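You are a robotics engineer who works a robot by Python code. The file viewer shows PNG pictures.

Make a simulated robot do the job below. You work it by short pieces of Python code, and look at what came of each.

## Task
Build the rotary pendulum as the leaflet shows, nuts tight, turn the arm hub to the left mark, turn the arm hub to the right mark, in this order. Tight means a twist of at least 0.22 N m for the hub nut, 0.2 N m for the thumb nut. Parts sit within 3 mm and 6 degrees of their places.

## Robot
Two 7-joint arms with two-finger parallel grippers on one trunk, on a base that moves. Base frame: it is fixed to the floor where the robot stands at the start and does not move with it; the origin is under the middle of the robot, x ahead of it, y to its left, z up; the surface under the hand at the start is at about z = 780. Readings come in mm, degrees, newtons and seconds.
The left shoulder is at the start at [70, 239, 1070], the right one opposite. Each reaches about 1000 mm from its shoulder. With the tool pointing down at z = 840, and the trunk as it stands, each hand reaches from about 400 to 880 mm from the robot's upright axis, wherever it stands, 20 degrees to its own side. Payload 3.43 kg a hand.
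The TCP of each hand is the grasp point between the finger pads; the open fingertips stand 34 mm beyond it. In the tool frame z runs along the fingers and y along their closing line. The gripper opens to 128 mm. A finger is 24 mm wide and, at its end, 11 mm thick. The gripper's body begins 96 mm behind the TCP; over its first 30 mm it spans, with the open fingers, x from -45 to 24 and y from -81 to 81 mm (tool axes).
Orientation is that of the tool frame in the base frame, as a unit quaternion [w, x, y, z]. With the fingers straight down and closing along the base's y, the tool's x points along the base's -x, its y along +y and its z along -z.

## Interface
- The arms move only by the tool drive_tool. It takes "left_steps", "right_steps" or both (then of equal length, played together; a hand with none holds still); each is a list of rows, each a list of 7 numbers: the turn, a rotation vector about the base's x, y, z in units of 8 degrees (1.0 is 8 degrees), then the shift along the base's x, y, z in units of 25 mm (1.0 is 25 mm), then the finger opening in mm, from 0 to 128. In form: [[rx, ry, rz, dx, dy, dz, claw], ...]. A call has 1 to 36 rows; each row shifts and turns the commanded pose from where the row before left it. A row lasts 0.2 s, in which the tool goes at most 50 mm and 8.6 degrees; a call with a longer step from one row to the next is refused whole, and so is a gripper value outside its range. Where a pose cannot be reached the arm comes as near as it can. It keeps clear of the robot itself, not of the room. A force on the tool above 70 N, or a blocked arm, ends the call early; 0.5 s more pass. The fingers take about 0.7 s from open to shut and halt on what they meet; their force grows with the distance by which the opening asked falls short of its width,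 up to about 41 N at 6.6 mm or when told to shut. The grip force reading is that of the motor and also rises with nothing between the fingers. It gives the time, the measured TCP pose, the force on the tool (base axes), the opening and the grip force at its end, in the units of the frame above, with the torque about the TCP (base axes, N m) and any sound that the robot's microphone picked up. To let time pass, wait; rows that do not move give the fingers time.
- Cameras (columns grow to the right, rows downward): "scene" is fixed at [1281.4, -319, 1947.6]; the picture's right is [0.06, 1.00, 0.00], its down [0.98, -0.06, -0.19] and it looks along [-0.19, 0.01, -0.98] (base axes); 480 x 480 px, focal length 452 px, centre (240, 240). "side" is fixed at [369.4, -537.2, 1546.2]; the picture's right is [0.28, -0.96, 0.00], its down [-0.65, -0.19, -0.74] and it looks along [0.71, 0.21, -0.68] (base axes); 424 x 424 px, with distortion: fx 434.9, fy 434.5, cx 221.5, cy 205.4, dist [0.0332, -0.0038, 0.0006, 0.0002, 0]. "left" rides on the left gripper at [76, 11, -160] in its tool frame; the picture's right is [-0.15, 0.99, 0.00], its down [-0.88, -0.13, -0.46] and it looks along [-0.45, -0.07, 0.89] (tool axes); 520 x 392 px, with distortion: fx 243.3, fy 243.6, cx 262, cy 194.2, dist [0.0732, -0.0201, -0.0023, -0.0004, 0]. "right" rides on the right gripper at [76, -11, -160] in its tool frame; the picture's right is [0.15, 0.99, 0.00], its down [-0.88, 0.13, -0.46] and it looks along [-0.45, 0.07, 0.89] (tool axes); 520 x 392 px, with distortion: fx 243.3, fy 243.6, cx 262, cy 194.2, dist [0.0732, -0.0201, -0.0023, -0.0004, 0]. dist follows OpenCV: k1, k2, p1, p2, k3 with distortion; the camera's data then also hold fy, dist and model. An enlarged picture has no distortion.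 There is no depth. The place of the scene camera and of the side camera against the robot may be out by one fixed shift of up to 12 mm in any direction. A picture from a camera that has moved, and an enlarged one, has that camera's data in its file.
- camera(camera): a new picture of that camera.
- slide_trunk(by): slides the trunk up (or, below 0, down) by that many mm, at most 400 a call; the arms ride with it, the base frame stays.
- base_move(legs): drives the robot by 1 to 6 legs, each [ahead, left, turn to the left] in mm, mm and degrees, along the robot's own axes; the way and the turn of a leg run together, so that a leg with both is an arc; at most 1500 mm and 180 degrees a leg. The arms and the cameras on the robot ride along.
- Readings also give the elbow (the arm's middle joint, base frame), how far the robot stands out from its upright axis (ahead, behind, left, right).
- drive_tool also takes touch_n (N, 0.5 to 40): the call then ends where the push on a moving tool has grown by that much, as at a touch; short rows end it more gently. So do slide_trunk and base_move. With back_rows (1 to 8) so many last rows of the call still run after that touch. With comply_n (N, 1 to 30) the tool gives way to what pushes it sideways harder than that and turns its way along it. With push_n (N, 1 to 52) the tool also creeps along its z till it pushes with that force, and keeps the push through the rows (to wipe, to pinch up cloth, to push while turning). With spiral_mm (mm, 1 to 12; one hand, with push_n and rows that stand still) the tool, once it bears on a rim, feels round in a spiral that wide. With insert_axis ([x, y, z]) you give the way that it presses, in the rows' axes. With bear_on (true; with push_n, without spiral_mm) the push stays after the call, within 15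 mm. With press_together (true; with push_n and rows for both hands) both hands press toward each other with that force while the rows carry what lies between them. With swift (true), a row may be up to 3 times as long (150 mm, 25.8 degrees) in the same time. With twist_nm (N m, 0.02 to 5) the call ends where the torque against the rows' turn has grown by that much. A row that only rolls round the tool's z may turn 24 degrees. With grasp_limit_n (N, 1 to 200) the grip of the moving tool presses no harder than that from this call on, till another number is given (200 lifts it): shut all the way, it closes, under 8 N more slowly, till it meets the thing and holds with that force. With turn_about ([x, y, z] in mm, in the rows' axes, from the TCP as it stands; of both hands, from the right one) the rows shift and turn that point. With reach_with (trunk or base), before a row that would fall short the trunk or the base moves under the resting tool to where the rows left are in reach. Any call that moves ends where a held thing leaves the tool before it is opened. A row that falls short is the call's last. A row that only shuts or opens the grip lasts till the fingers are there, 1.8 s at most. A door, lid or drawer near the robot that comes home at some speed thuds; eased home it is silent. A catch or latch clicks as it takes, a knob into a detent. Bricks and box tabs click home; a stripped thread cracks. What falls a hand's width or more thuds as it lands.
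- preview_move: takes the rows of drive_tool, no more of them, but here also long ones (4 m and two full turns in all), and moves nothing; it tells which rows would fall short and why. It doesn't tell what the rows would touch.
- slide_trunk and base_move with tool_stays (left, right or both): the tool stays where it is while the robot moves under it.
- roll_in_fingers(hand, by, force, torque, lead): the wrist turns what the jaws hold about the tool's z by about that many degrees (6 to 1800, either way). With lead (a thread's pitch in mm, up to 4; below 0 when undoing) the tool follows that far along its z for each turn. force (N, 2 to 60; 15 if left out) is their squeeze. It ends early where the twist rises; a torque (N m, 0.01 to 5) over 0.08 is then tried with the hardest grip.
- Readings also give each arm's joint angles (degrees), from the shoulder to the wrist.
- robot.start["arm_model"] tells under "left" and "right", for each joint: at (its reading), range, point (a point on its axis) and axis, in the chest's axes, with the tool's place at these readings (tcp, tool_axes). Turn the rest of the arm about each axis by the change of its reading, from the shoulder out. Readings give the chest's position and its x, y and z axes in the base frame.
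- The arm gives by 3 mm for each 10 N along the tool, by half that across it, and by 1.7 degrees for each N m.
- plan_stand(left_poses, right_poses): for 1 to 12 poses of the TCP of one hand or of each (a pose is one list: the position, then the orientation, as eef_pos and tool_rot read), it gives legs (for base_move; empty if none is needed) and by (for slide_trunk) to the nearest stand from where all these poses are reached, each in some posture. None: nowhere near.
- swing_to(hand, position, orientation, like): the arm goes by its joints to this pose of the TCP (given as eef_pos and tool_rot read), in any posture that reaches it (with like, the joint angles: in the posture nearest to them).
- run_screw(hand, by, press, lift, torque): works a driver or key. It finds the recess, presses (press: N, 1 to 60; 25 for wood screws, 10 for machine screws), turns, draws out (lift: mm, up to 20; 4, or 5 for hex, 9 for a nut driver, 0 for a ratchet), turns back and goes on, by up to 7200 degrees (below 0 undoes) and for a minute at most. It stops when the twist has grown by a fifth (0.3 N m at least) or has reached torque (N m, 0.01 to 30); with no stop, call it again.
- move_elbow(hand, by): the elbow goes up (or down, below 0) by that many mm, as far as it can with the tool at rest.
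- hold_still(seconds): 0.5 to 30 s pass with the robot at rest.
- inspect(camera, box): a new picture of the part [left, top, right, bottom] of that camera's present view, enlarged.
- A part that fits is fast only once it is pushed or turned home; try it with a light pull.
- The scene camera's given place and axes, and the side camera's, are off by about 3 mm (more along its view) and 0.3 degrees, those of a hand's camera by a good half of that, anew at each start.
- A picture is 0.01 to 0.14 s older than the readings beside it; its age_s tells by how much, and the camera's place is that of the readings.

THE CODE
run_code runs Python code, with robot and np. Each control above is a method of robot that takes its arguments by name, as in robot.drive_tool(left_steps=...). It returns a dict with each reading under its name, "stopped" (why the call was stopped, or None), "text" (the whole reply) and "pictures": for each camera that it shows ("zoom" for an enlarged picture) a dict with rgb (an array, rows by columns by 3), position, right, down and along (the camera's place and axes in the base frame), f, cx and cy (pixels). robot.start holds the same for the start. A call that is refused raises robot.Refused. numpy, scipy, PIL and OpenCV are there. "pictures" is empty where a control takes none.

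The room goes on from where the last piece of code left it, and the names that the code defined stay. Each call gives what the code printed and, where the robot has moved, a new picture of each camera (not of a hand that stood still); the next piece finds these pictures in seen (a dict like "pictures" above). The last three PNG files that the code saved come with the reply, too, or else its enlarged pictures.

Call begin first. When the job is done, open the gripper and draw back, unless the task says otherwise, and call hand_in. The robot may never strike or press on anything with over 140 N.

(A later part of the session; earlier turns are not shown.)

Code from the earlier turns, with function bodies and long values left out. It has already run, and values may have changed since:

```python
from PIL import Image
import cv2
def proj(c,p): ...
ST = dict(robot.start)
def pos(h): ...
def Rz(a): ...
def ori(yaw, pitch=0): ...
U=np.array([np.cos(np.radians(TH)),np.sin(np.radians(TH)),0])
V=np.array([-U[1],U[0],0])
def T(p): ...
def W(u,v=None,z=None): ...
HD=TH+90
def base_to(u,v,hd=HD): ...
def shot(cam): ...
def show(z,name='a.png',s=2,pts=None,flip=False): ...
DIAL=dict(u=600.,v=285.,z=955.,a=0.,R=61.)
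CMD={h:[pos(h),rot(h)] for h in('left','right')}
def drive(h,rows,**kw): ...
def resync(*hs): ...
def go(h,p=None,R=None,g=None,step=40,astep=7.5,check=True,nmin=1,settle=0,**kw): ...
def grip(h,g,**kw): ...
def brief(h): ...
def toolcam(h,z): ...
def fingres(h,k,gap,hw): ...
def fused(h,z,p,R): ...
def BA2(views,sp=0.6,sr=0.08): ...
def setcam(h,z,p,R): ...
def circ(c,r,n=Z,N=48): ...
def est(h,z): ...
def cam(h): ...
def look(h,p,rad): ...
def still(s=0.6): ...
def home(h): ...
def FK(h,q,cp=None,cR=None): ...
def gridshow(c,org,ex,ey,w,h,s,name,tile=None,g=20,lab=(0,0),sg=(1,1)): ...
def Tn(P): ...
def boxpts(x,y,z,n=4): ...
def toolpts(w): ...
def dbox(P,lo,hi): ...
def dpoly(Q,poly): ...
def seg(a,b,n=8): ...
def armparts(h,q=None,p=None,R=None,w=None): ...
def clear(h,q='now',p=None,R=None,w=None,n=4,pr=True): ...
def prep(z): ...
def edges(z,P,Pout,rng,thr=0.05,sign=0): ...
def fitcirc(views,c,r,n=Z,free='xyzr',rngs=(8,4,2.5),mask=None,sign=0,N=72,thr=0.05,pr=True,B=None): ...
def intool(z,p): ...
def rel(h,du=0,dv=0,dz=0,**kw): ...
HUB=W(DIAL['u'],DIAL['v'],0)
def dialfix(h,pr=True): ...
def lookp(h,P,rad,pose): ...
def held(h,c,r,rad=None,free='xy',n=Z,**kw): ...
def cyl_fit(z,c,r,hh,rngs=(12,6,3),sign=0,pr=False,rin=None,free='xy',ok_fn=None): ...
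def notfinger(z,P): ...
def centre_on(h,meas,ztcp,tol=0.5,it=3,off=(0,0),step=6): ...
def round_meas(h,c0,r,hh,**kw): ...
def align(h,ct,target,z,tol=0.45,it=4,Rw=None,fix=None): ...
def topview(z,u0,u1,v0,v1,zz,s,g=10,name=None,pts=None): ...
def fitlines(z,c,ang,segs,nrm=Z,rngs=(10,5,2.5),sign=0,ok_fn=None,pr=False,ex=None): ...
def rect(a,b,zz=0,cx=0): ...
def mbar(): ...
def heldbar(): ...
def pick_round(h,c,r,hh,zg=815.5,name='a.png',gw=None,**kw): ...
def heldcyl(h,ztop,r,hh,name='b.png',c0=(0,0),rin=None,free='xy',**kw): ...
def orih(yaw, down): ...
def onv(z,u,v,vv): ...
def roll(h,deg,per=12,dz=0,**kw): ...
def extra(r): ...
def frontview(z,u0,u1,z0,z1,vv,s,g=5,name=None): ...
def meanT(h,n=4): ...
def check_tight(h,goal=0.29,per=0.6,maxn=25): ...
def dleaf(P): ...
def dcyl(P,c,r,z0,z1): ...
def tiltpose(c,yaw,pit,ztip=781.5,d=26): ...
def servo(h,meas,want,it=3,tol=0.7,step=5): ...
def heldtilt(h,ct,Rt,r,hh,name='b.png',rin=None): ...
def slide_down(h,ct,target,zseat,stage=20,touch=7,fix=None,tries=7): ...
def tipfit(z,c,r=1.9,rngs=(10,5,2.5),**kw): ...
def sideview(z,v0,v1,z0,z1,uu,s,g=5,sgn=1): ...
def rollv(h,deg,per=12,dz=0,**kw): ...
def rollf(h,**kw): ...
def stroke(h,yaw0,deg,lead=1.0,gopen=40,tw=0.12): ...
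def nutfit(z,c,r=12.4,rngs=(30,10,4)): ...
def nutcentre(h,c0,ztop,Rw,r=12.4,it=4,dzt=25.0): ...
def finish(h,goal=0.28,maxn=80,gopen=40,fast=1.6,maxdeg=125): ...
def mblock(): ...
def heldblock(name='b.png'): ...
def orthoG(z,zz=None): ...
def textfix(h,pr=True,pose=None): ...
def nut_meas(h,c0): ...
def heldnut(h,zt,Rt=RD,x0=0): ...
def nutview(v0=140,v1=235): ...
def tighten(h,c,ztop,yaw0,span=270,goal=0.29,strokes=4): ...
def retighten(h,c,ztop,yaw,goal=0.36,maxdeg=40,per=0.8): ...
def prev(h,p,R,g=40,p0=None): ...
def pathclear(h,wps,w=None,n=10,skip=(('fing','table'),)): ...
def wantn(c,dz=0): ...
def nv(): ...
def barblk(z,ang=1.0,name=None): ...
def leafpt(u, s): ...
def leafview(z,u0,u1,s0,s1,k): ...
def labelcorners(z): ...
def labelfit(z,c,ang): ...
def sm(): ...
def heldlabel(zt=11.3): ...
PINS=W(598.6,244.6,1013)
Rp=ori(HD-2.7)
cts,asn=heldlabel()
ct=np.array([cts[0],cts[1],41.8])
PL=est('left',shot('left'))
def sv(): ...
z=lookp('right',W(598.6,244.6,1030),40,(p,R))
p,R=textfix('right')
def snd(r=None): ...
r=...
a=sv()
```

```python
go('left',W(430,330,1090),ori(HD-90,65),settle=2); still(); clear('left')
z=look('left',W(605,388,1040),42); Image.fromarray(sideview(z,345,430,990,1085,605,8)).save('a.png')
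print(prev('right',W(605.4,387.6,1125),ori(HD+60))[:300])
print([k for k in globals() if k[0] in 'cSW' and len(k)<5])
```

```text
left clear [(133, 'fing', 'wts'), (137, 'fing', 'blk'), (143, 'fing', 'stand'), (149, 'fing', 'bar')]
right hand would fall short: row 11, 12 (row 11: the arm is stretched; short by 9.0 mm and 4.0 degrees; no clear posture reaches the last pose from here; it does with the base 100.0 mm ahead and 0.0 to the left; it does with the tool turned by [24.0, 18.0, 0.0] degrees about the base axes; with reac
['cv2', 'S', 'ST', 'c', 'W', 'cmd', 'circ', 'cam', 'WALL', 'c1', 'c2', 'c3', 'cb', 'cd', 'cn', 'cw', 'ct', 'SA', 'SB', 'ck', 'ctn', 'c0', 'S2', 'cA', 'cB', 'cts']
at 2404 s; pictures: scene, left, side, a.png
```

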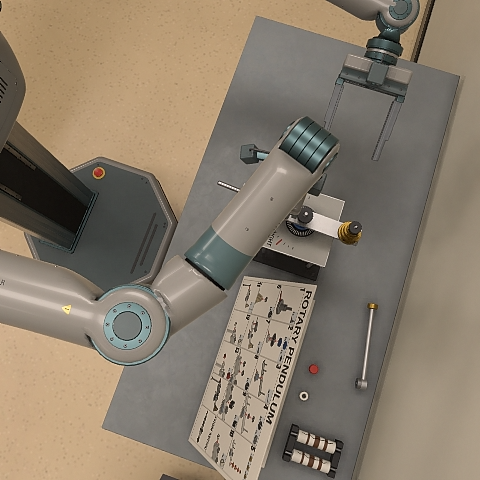

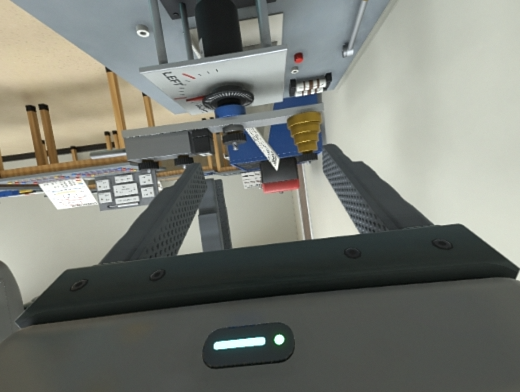

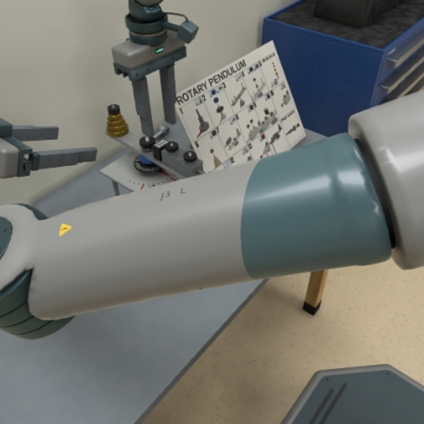

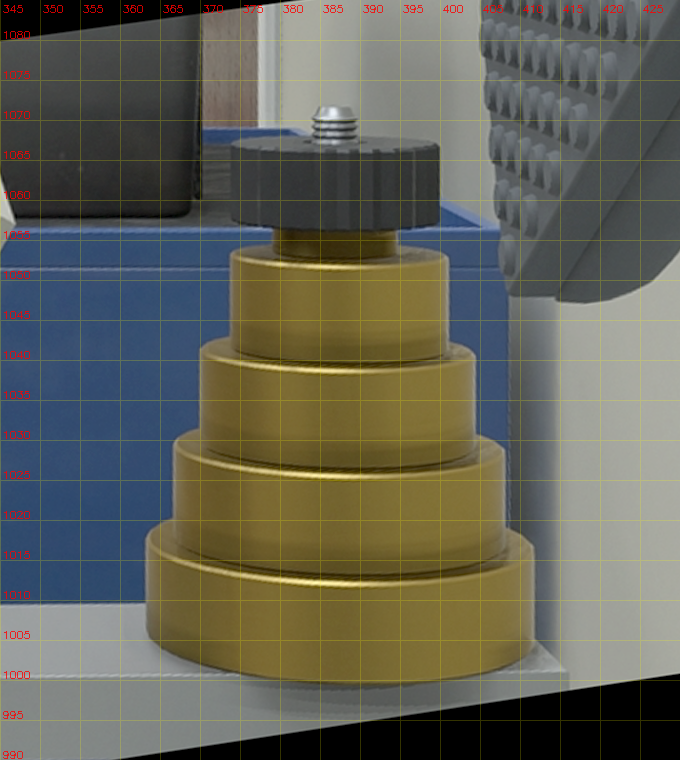

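```python
go('left',W(410,130,1100),ori(HD-90,65),step=35)
go('right',W(600,235,1150),ori(HD+60),g=40,step=20)
base_to(660,-290); resync(); clear('right'); clear('left')
go('right',W(605.4,387.4,1150),ori(HD+100),step=20); go('right',W(605.4,387.4,1120),step=15,settle=2); still(); clear('right')
m=nut_meas('right',W(605.4,387.4,1066.3))
z,cW=centre_on('right',m,1106,it=1,tol=0.8)
z,cW=centre_on('right',m,1091.5,tol=0.5,it=2,step=4)
show(z,'a.png',pts=[circ(cW,12.4)]); brief('right')
```

```text
base [ 659.362 -289.502    0.   ] 67.4 None
right clear [(64, 'fing', 'wts'), (69, 'fing', 'bar'), (103, 'fing', 'shaft'), (114, 'fing', 'blk')]
left clear [(174, 'fing', 'blk'), (176, 'fing', 'stand'), (189, 'fing', 'wts'), (190, 'fing', 'bar')]
right clear [(32, 'fing', 'wts'), (39, 'fing', 'bar'), (84, 'fing', 'shaft'), (119, 'fing', 'leaf')]
  part in tool [ 0.19 -0.81 52.31] T [ 604.9  387.8 1066.3] tcp z 1118.6
  part in tool [-1.74  0.27 40.18] T [ 603.8  387.3 1066.3] tcp z 1106.5
  part in tool [-1.73  0.28 40.18] T [ 603.8  387.3 1066.3] tcp z 1106.5
  part in tool [ 0.78  0.23 24.85] T [ 604.7  388.  1066.3] tcp z 1091.1
  part in tool [-0.85  0.18 26.16] T [ 604.7  388.3 1066.3] tcp z 1092.5
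right t=2419 T [ 605.9  389.6 1093.5] cmd [ 605.1  388.  1092.4] z [ 0.003 -0.003 -1.   ] yaw 99.9 F [ 0.3 -0.4 -0.4] Tq [-0.02 -0.03  0.01] w 39.8 gf 0.0 j [86.0, 3.5, -88.4, 68.3, 85.8, -89.9, -35.8]
at 2419 s; pictures: scene, right, left, side, a.png
```

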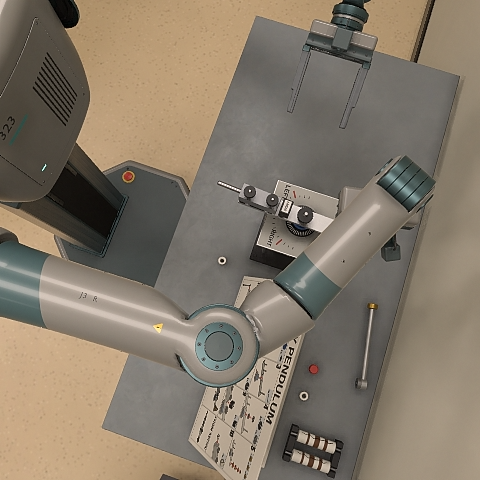

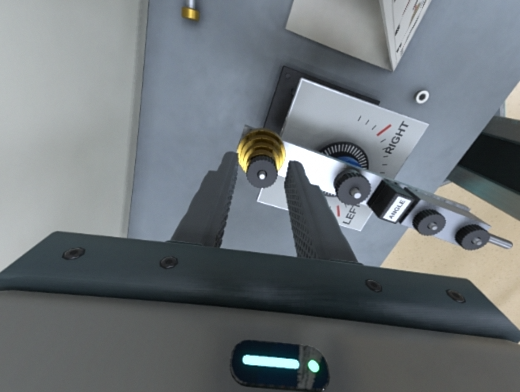

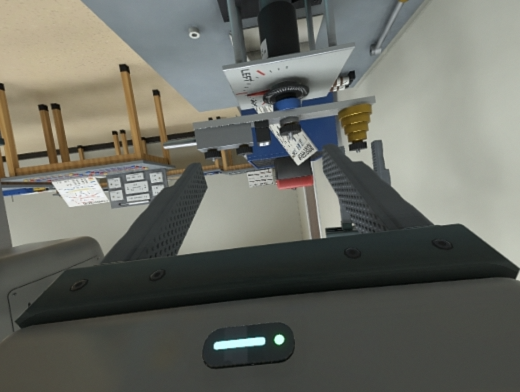

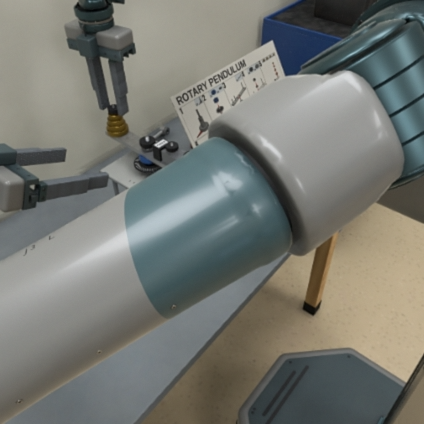

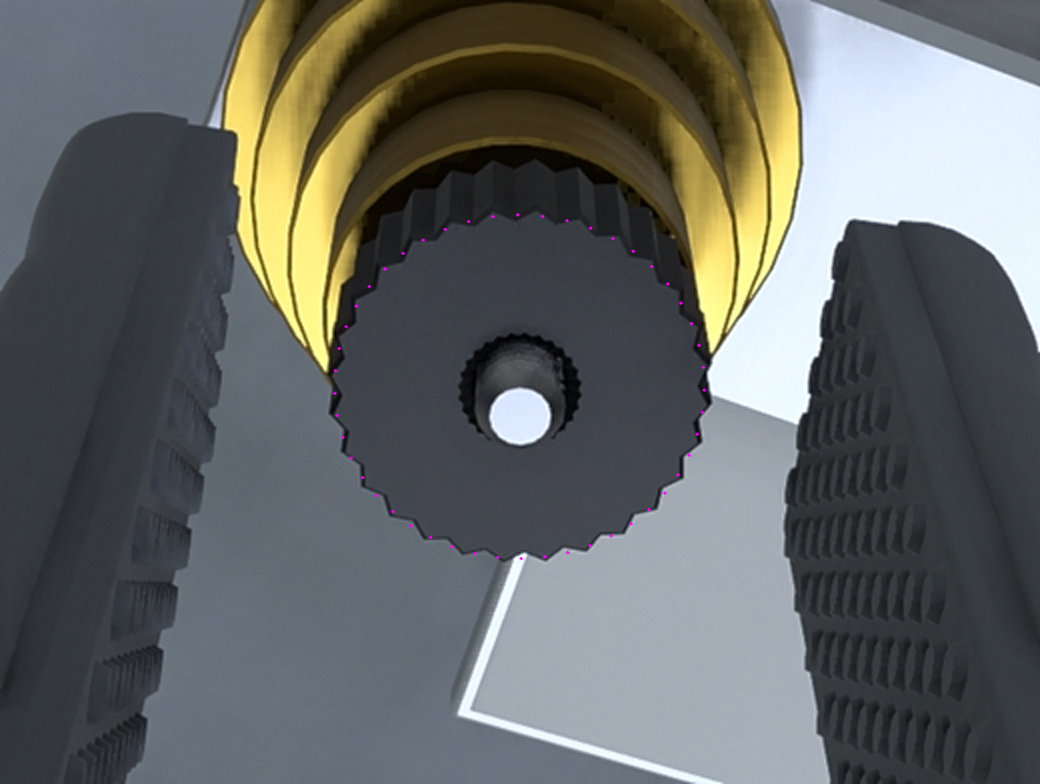

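```python
ok,cW=retighten('right',cW,1066.3,100,goal=0.36,maxdeg=40,per=1.0); print(ok, snd())
still(); resync('right'); brief('right'); rel('right',dz=50,step=8)
```

```text
part in tool [ 0.   -0.38 24.46] T [ 604.7  387.4 1066.3] tcp z 1090.8
0:-0.02 1:0.09 2:0.31 3:0.39 4:0.30 5:0.29 6:0.33 7:0.41 
 held twist 0.420 F [ 2.9 -0.4  0.1]
True []
right t=2439 T [ 604.8  387.3 1091.2] cmd [ 604.8  387.3 1091.2] z [-0.     0.002 -1.   ] yaw 93.3 F [-0.5 -0.3  0. ] Tq [-0.03  0.01 -0.02] w 39.6 gf 0.0 j [85.7, 3.9, -88.0, 69.1, 85.1, -89.7, -28.8]
at 2441 s; pictures: scene, right, side, 4175_zoom.png
```

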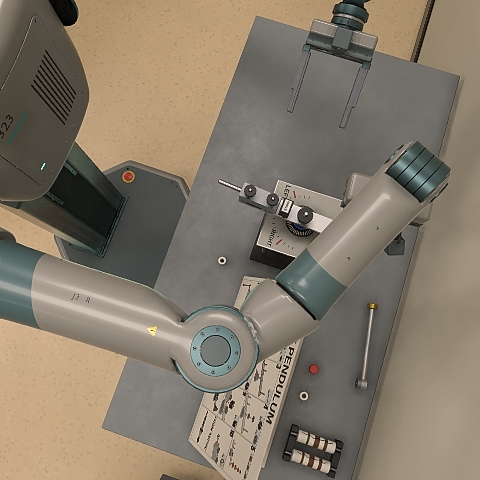

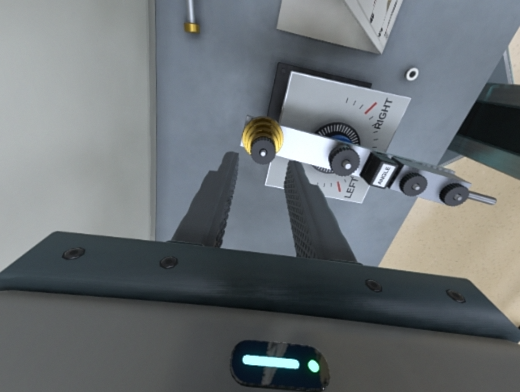

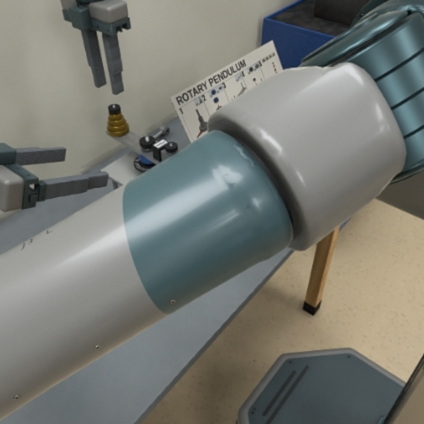

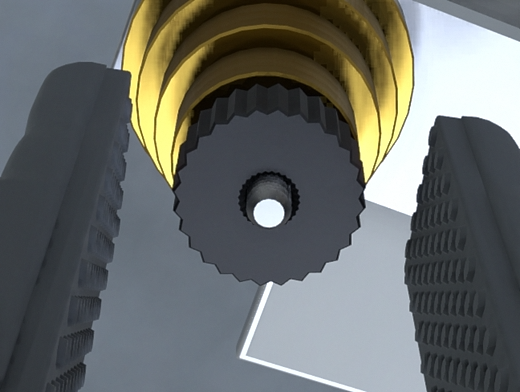

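```python
R0=ori(HD+180)
go('right',W(600.65,287.7,1135),ori(HD+177),g=52,step=15); go('right',W(600.65,287.7,1090),None,step=10,settle=2); still(); clear('right')
z=look('right',W(600.65,287.7,1027),28)
cH,rH=fitcirc([z],W(600.65,287.7,1027),17,free='xyr',rngs=(16,8,4),N=120,mask=lambda zz,Q:notfinger(zz,Q+W(600.65,287.7,1027)))
show(z,'a.png',pts=[circ(cH,rH)])
```

```text
right clear [(40, 'fing', 'shaft'), (45, 'fing', 'bar'), (50, 'fing', 'blk'), (71, 'fing', 'wts')]
circle [ 600.06  289.2  1027.  ] d=32.63 inl 27/120 rms 0.43
at 2447 s; pictures: scene, right, side, a.png
```

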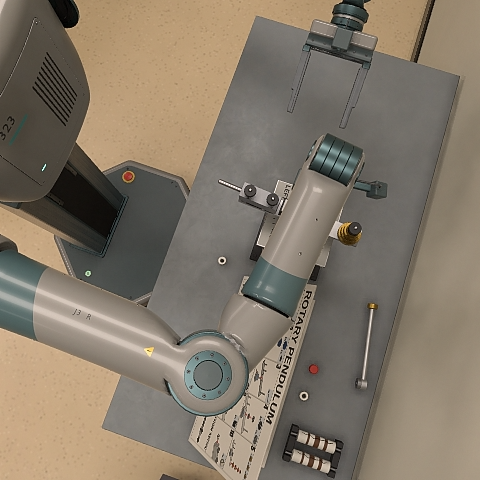

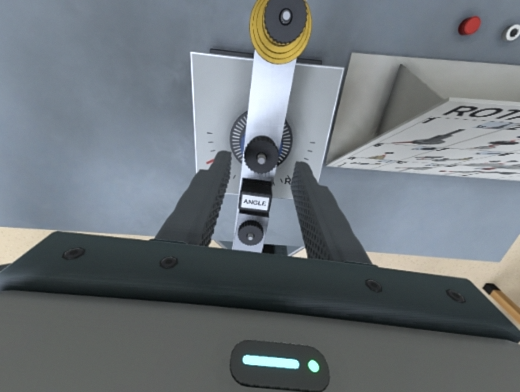

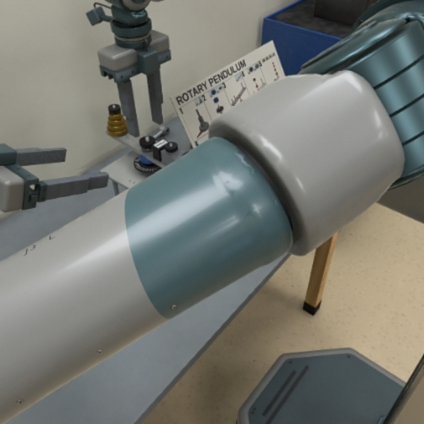

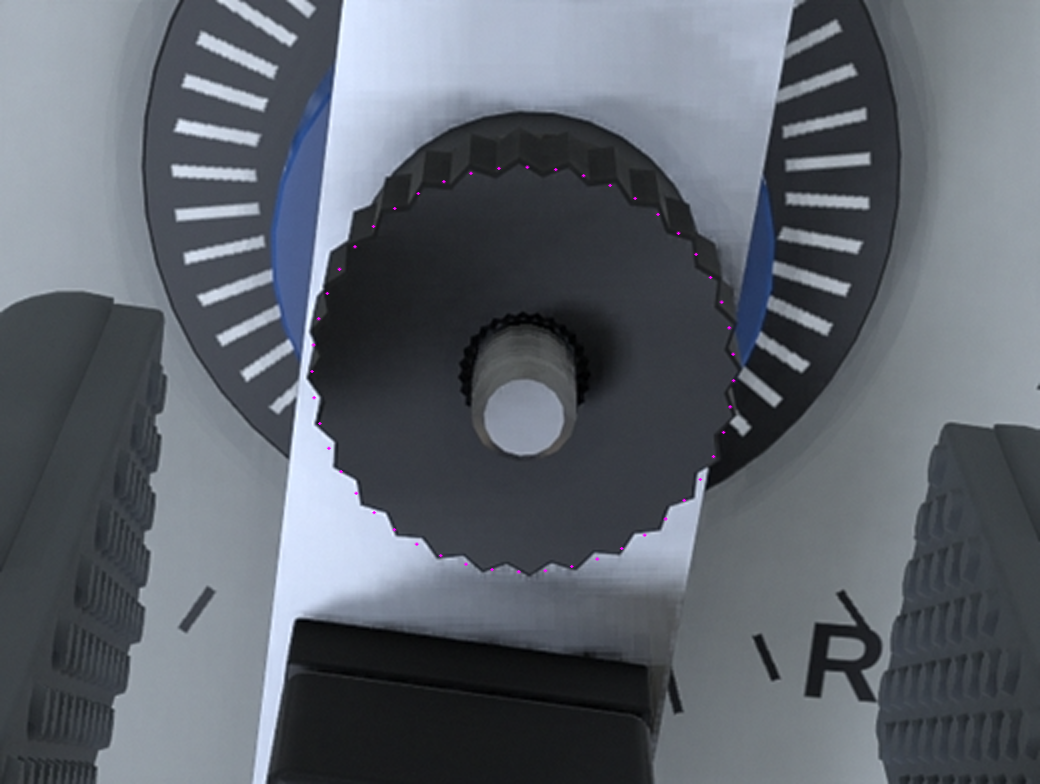

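```python
st={'c':cH.copy()}
def mh():
    z=look('right',st['c'],28); st['c']=nutfit(z,st['c'],16.3); return z,st['c']
z,cH=centre_on('right',mh,1070,it=1,tol=0.8)
z,cH=centre_on('right',mh,1052,tol=0.5,it=3,step=4)
grip('right',0); still(0.5); log=[]; tot=0
while tot<12:
    t,f,o=meanT('right',2); log.append('%.1f:%.2f'%(tot,t[2]))
    if t[2]>=0.40: t,f,o=meanT('right',4); print('held',t[2].round(3)); break
    tot+=0.7; p,R=CMD['right']; drive('right',[[0,0,-0.7/8,0,0,0,0]]); CMD['right']=[p,Rz(-0.7)@R]
print(' '.join(log),f.round(1)); grip('right',50); still(); resync('right'); rel('right',dz=85,step=10)
```

```text
part in tool [ 1.74 -0.96 61.85] T [ 600.1  289.3 1027. ] tcp z 1088.9
  part in tool [-0.64  1.22 43.7 ] T [ 600.   289.1 1027. ] tcp z 1070.7
  part in tool [-0.59  1.19 43.7 ] T [ 600.   289.1 1027. ] tcp z 1070.7
  part in tool [ 0.13 -1.49 25.71] T [ 600.7  287.4 1027. ] tcp z 1052.7
  part in tool [ 0.49  0.48 25.18] T [ 600.   288.3 1027. ] tcp z 1052.2
off command [1.129 0.947 1.008] [-0.101  0.461  1.253]
held 0.312
0.0:-0.02 0.7:0.15 1.4:0.12 2.1:0.10 2.8:0.14 3.5:0.17 4.2:0.17 4.9:0.16 5.6:0.18 6.3:0.20 7.0:0.15 7.7:0.16 8.4:0.16 9.1:0.20 9.8:0.42 [ 3.  -1.6  0.2]
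at 2481 s; pictures: scene, right, side, 4230_zoom.png, 4235_zoom.png, 4240_zoom.png
```

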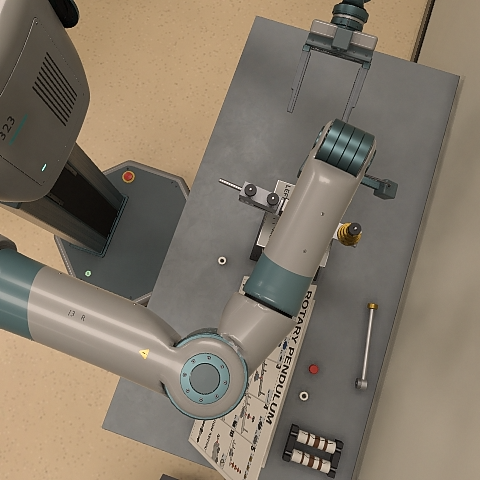

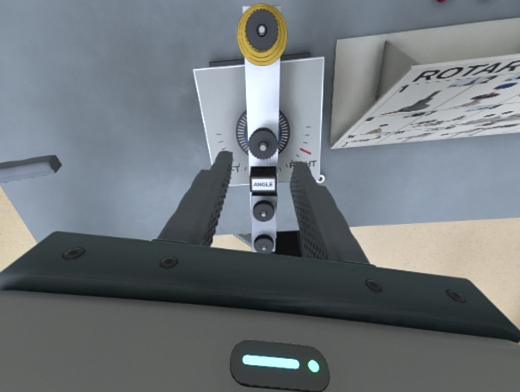

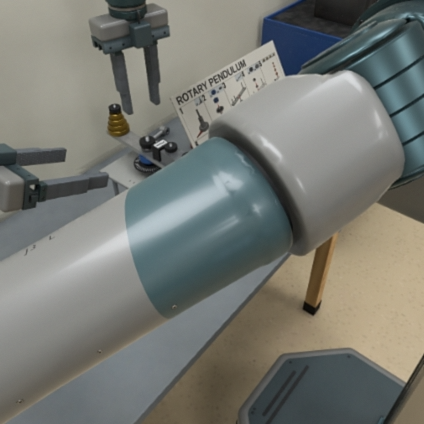

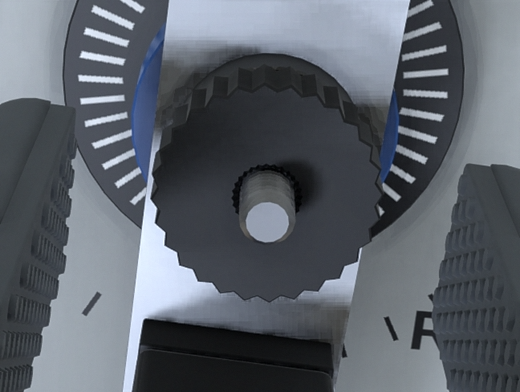

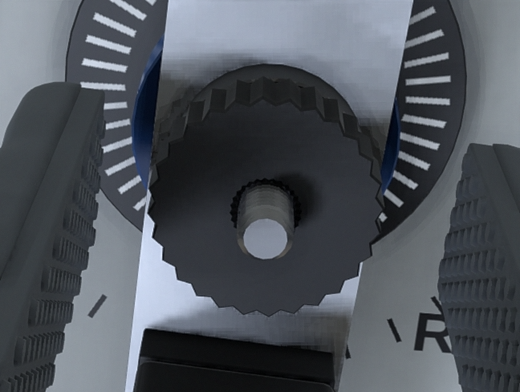

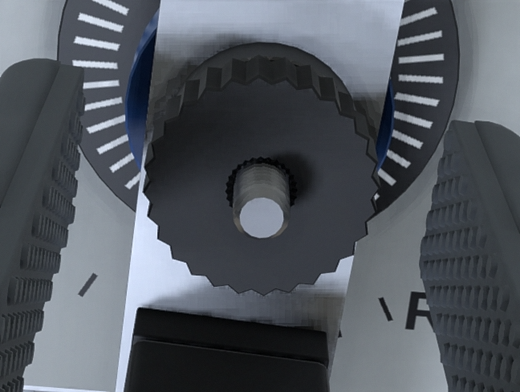

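```python
before=np.array(Image.open('a.png').convert('RGB'))
go('right',W(600.65,287.7,1090),ori(HD+177),g=52,step=10,settle=2); still()
z=look('right',W(600.65,287.7,1027),28); cH=nutfit(z,W(600.65,287.7,1027),16.3)
show(z,'b.png',pts=[circ(cH,16.3)])
def knurl(z,c,r,N=720,nmax=40):
    """radial edge profile of a knurled top -> tooth count, phase (deg CCW from u)"""
    t=np.arange(N)*2*np.pi/N; Dv=np.cos(t)[:,None]*U+np.sin(t)[:,None]*V
    g=cv2.cvtColor(z['rgb'],cv2.COLOR_RGB2GRAY).astype(np.float32)
    rs=np.linspace(r-2.2,r+1.8,41); P=c+rs[:,None,None]*Dv[None]
    uv=proj(z,P.reshape(-1,3)).reshape(len(rs),N,2).astype(np.float32)-0.5
    return cv2.remap(g,uv[...,0].copy(),uv[...,1].copy(),cv2.INTER_CUBIC),t
after=np.array(Image.open('b.png').convert('RGB'))
Image.fromarray((255*(np.hstack([before[80:640,270:790],after[80:640,270:790]])/255.)**0.6).astype(np.uint8)).save('c.png')
```

```text
at 2484 s; pictures: scene, right, side, b.png, c.png
```

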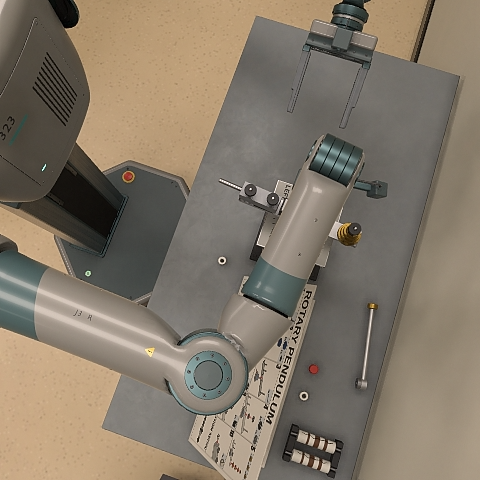

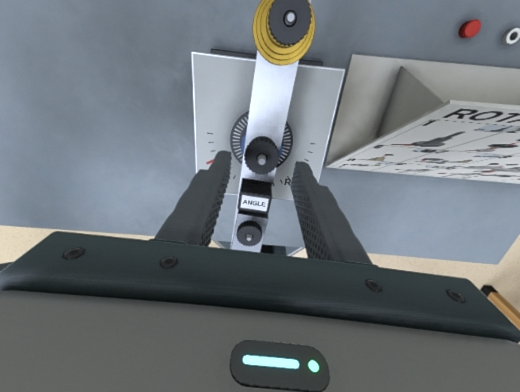

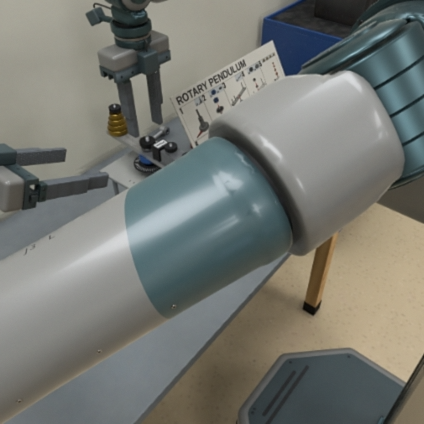

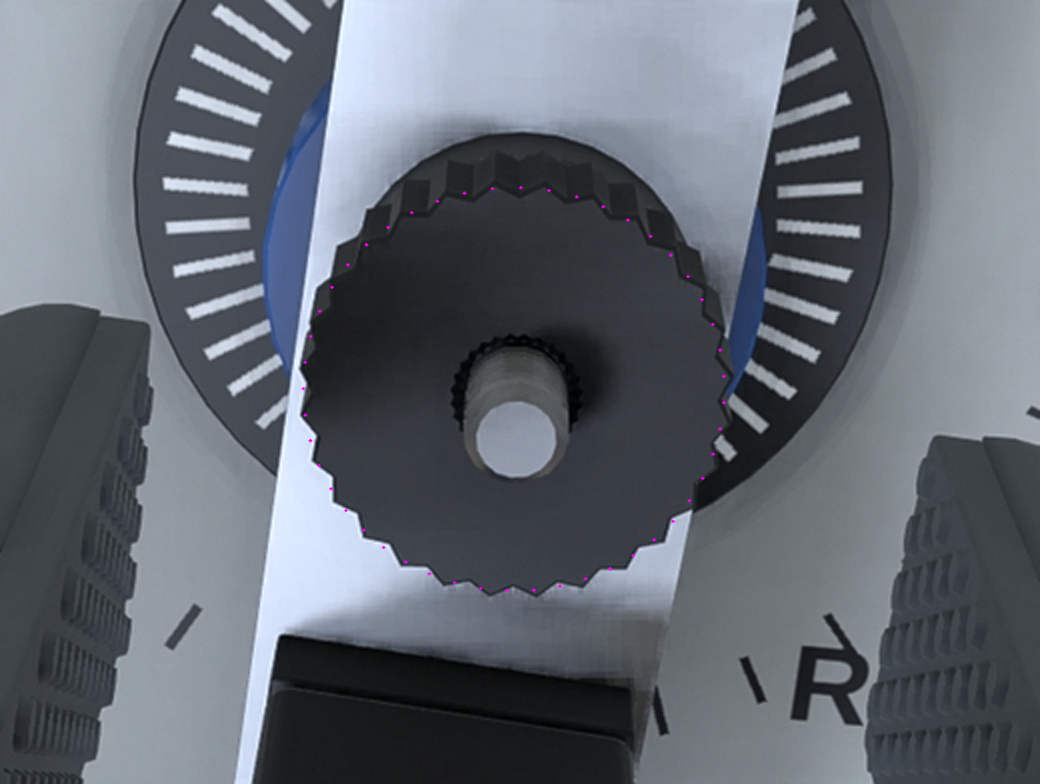

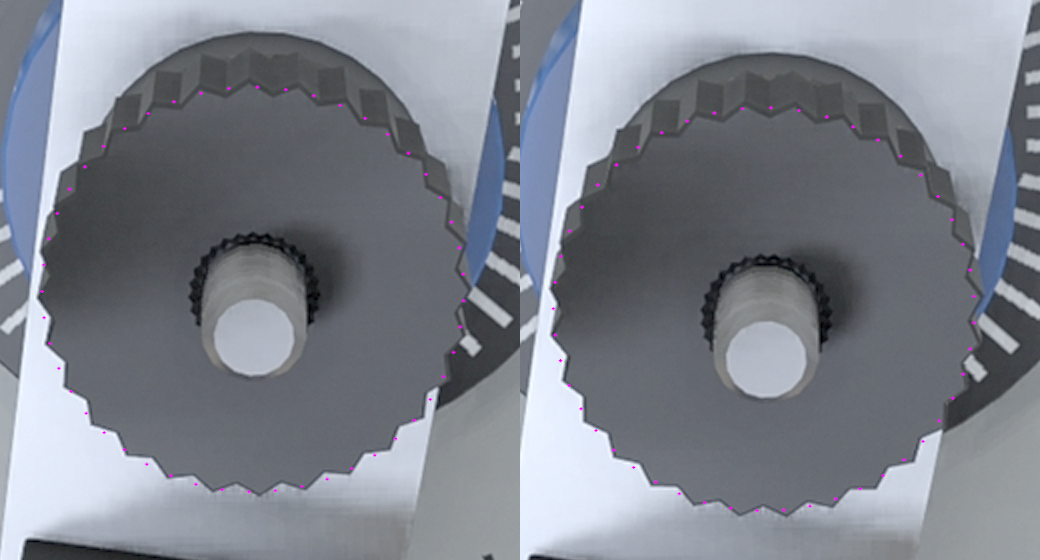

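```python
def phase(z,c,r,n=28,N=1008):
    t=np.arange(N)*2*np.pi/N; Dv=np.cos(t)[:,None]*U+np.sin(t)[:,None]*V
    g=cv2.cvtColor(z['rgb'],cv2.COLOR_RGB2GRAY).astype(np.float32)
    rs=np.linspace(r-0.35,r+0.35,7); P=c+rs[:,None,None]*Dv[None]
    uv=proj(z,P.reshape(-1,3)).reshape(len(rs),N,2).astype(np.float32)-0.5
    I=cv2.remap(g,uv[...,0].copy(),uv[...,1].copy(),cv2.INTER_LINEAR).mean(0)
    d=c-z['position']; d[2]=0; d/=np.linalg.norm(d); w=np.clip(Dv@d-0.2,0,1)*notfinger(z,c+r*Dv)
    from scipy.ndimage import uniform_filter1d as uf
    I=I-uf(I,N//n,mode='wrap'); a=(-I*w*np.exp(1j*n*t)).sum()
    return np.degrees(np.angle(a))/n, abs(a)/w.sum()
def barang(z):
    c,a,P=fitlines(z,np.array([HUB[0],HUB[1],1004.4]),-4,[(18,22,18,62,1,0,0),(-18,22,-18,62,-1,0,0),(18,-28,18,-20,1,0,0),(-18,-28,-18,-20,-1,0,0)],rngs=(14,6,3)); return a
print('phase',phase(z,cH,16.3))
st={'c':cH.copy()}
z,cH=centre_on('right',mh,1070,it=1,tol=0.8)
z,cH=centre_on('right',mh,1052,tol=0.5,it=3,step=4); ph0=phase(z,cH,16.3); print('phase',ph0)
Image.fromarray(z['rgb']).save('a.png')
grip('right',0); still(0.5); log=[]; tot=0
while tot<5:
    t,f,o=meanT('right',2); log.append('%.1f:%.2f'%(tot,t[2]))
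    tot+=0.5; p,R=CMD['right']; drive('right',[[0,0,-0.5/8,0,0,0,0]]); CMD['right']=[p,Rz(-0.5)@R]
print(' '.join(log),f.round(1)); grip('right',52); still(); resync('right')
go('right',None,ori(HD+177),settle=2); still(); z,cH=mh(); print('phase',phase(z,cH,16.3)); Image.fromarray(z['rgb']).save('b.png')
```

```text
phase (np.float64(-1.2006640860362132), np.float64(22.26635043900555))
  part in tool [ 1.06 -0.69 61.91] T [ 599.4  288.2 1027. ] tcp z 1088.9
  part in tool [-0.78  0.4  43.65] T [ 599.7  287.4 1027. ] tcp z 1070.6
  part in tool [-0.9   0.38 43.65] T [ 599.7  287.3 1027. ] tcp z 1070.6
  part in tool [-0.01  0.53 25.48] T [ 600.8  287.  1027. ] tcp z 1052.5
phase (np.float64(-2.2443943212790067), np.float64(15.814854353110084))
0.0:-0.01 0.5:0.22 1.0:0.36 1.5:0.44 2.0:0.42 2.5:0.42 3.0:0.45 3.5:0.41 4.0:0.37 4.5:0.40 [-2.4 -4.7  0.2]
phase (np.float64(-5.594619854326323), np.float64(15.324093850305477))
at 2506 s; pictures: scene, right, side, a.png, b.png
```

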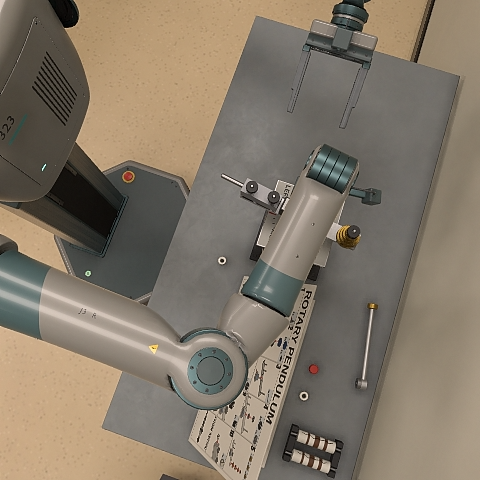

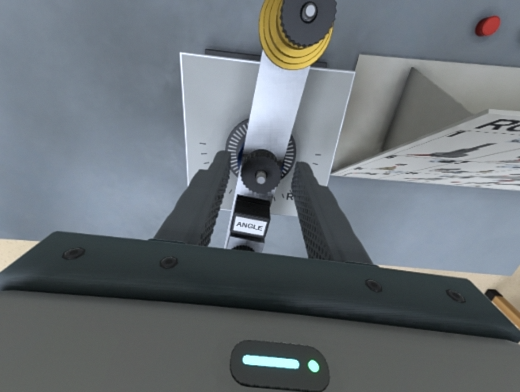

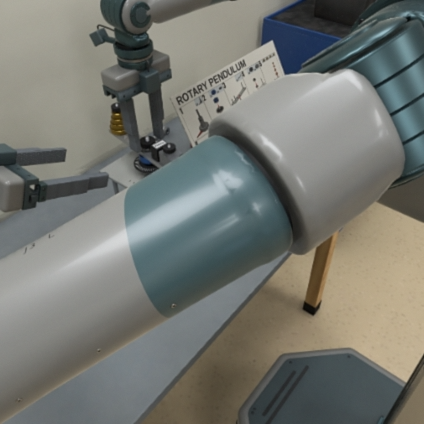

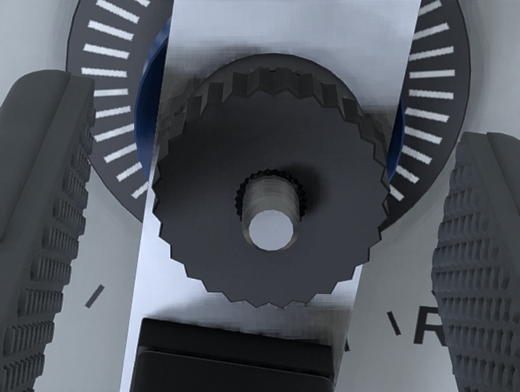

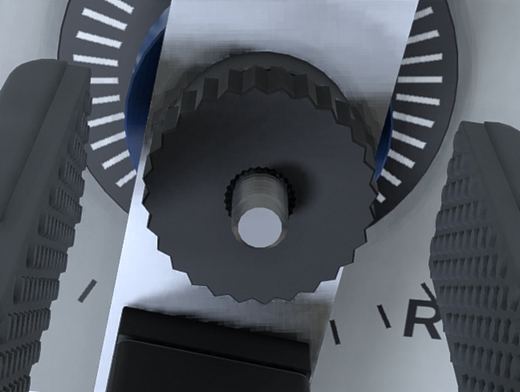

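```python
rel('right',dz=90,step=10); go('right',W(760,200,1150),ori(HD+90),step=25)
go('left',W(450,200,1075),ori(HD-90,40),step=25,settle=2); still(); clear('left')
p,R=textfix('left'); zA=lookp('left',W(592,240,962),48,(p,R)); show(zA,'a.png',flip=True)
Image.fromarray(topview(zA,545,650,195,300,955.5,8,g=10)).save('b.png'); print(DIAL)
```

```text
left clear [(109, 'fing', 'blk'), (121, 'fing', 'stand'), (122, 'fing', 'bar'), (127, 'fing', 'shaft')]
textfix 147 u range 117.0 [-0.31 -0.16  0.26  0.06  0.06 -0.01] rms 0.22
{'u': 600.6499088460085, 'v': 287.6785500886798, 'z': 954.926839441724, 'a': -0.2792188978182143, 'R': 61.52459652441306}
at 2514 s; pictures: scene, right, left, side, a.png, b.png
```

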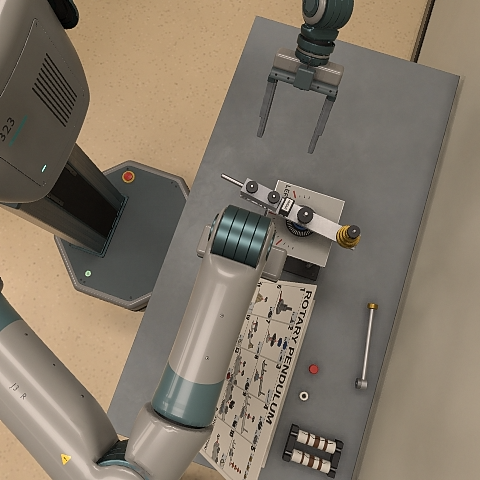

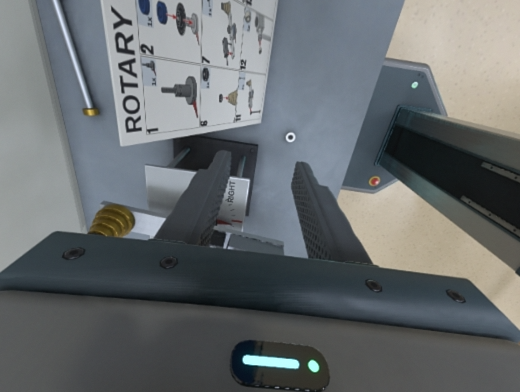

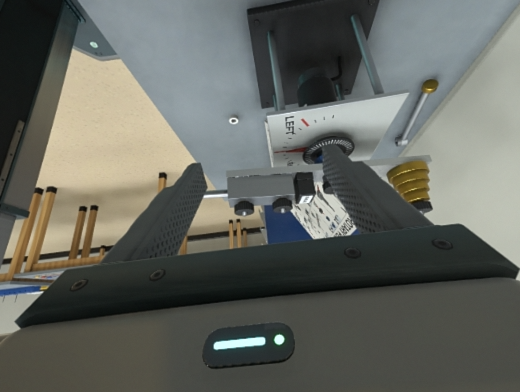

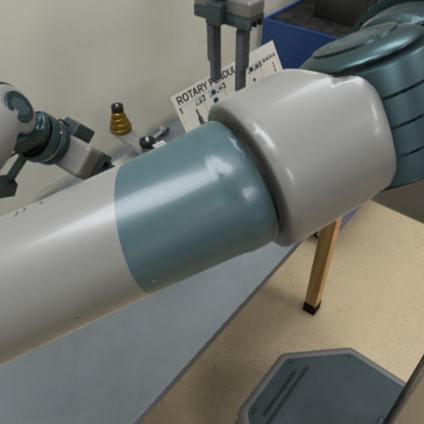

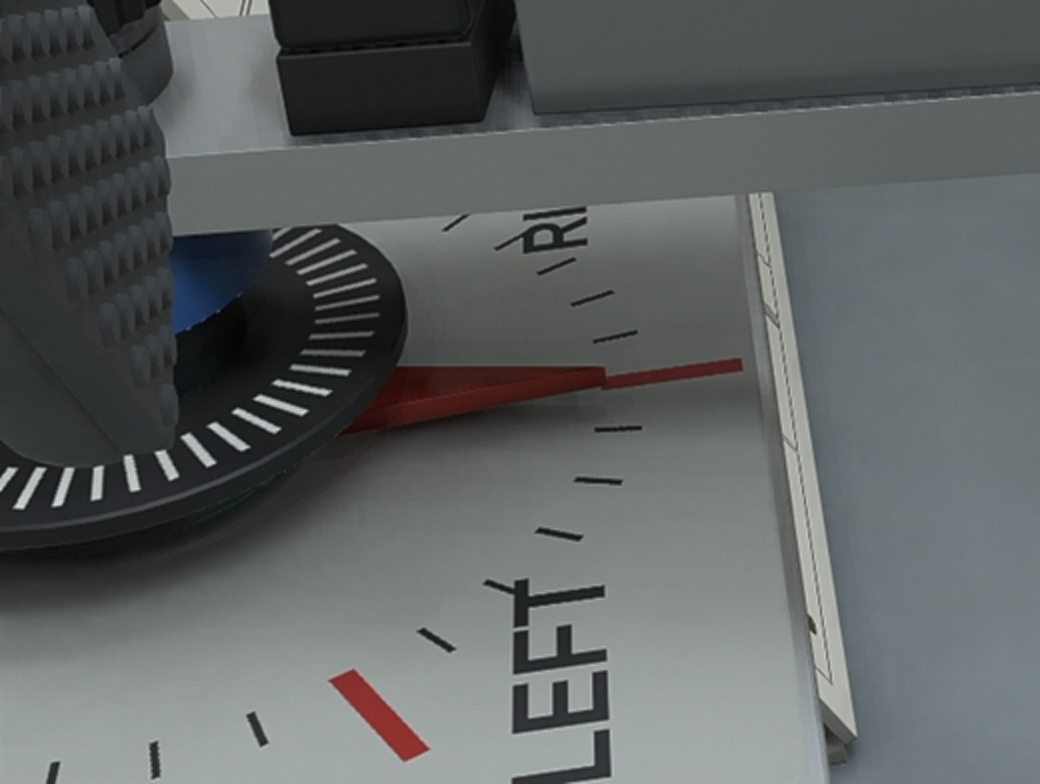

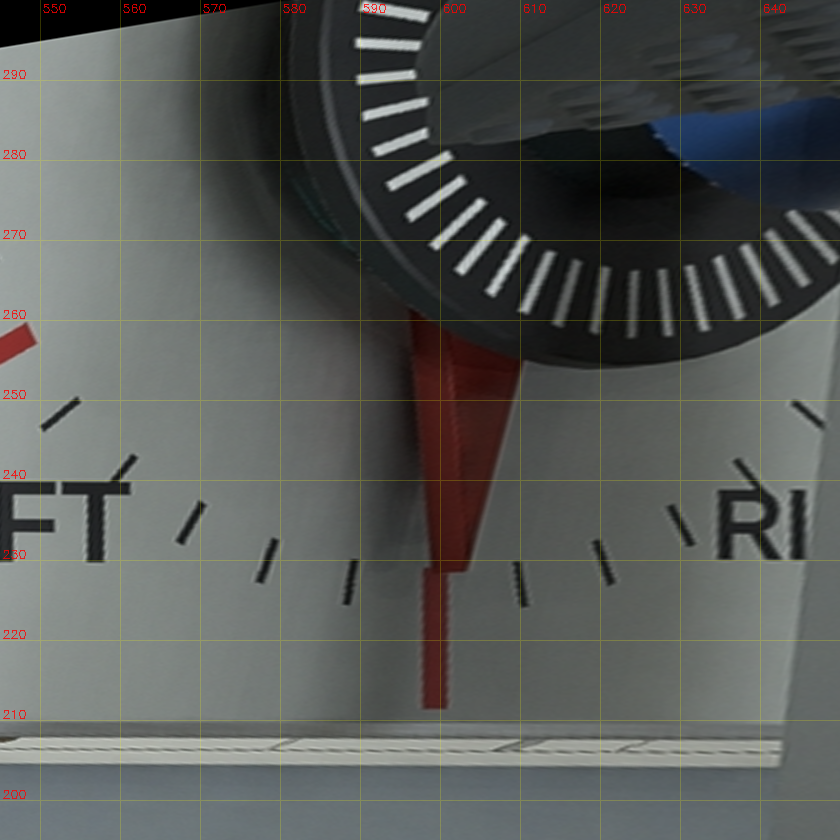

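```python
wps=[(W(720,190,1085),ori(HD+90,35))]
if pathclear('right',wps,90)>20: go('right',*wps[0],g=90,step=25,settle=2); still(); clear('right')
p,R=textfix('right'); zB=lookp('right',W(596,240,962),48,(p,R)); show(zB,'a.png',flip=True)
Image.fromarray(np.hstack([topview(zA,570,625,205,265,962,9,g=5),topview(zB,570,625,205,265,962,9,g=5)])).save('b.png')
```

```text
path [(88, 'fing', 'leaf', 1.0)]
right clear [(87, 'fing', 'leaf'), (89, 'fing', 'blk'), (98, 'fing', 'bar'), (103, 'fing', 'shaft')]
textfix 150 u range 114.0 [ 0.01 -1.61  0.05 -0.05  0.01  0.09] rms 0.41
at 2517 s; pictures: scene, right, side, a.png, b.png
```

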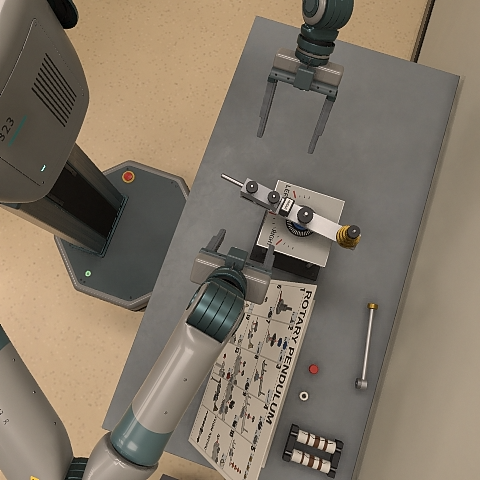

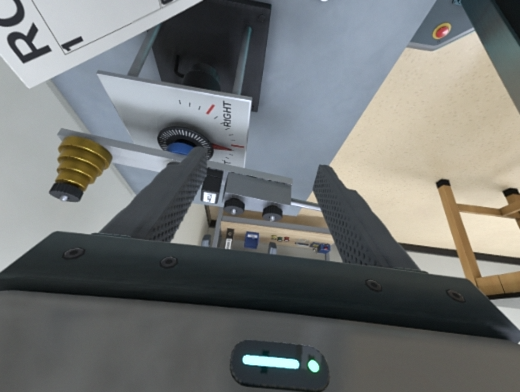

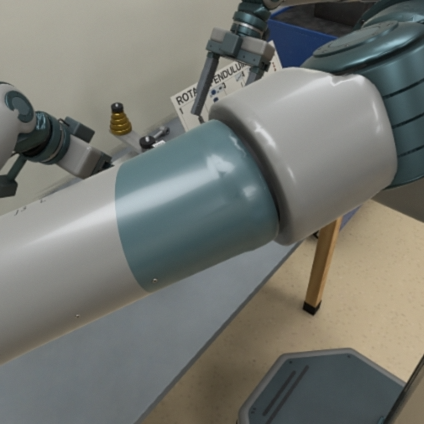

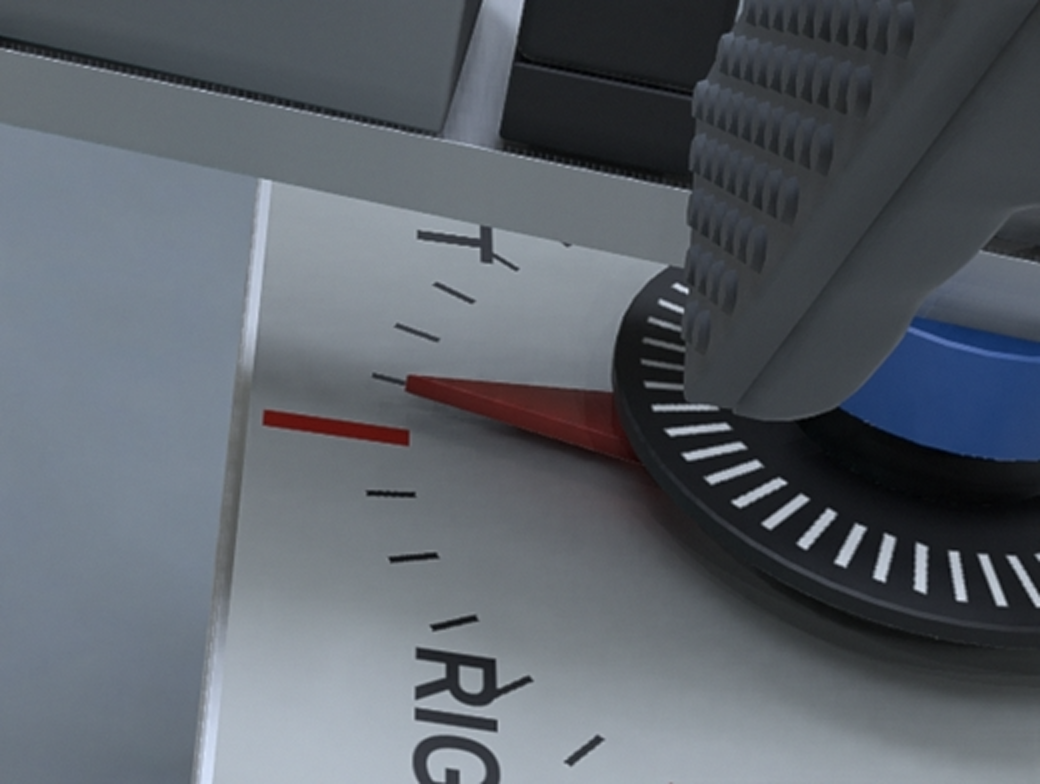

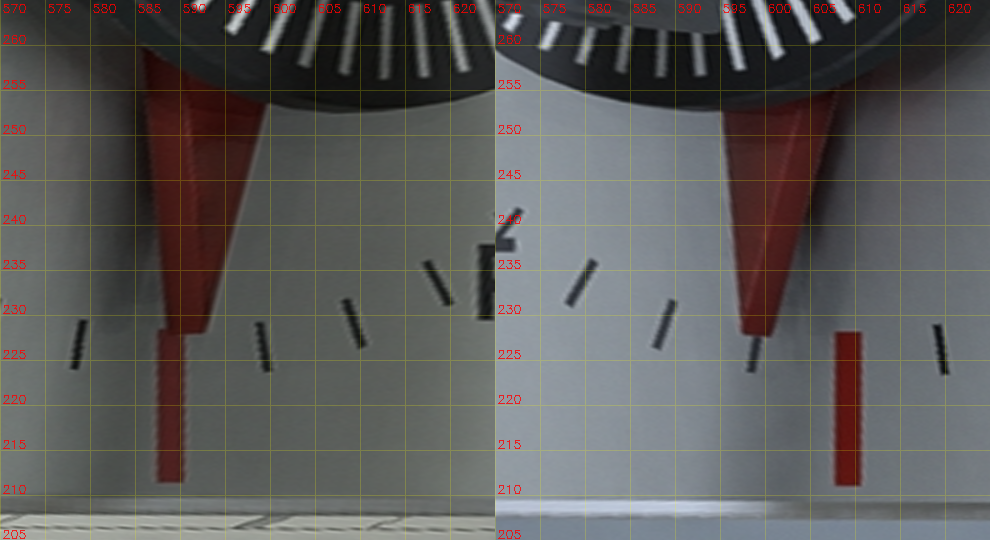

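```python
go('right',W(610,150,1125),ori(HD-5),g=70,step=25,settle=2); still(); clear('right')
p,R=textfix('right'); z=lookp('right',W(590,170,1030),95,(p,R))
Image.fromarray(np.hstack([topview(z,555,625,75,260,1004.3,5,g=5),topview(z,555,625,75,260,1019.3,5,g=5),topview(z,555,625,75,260,1051.5,5,g=5)])).save('a.png')
z=lookp('right',W(585,163,1051.5),22,(p,R)); 
for u in (584,586,588):
    try: s=tipfit(z,W(u,163.5,1051.5),sign=-1); t=T(s); print(np.degrees(np.arctan2(t[0]-600.65,287.68-t[1])))
    except Exception as e: print(e)
```

```text
right clear [(54, 'fing', 'blk'), (59, 'fing', 'bar'), (137, 'fing', 'shaft'), (149, 'body', 'blk')]
textfix 175 u range 139.0 [-0.33  0.66 -0.36  0.12  0.1  -0.08] rms 0.38
circle [ 583.63  163.93 1051.5 ] d=3.80 inl 21/32 rms 0.45
-7.832240960831065
circle [ 584.92  163.74 1051.5 ] d=3.80 inl 8/32 rms 0.25
-7.233709138547701
circle [ 589.72  163.94 1051.5 ] d=3.80 inl 5/32 rms 0.26
-5.046689133795329
at 2521 s; pictures: scene, right, side, a.png
```

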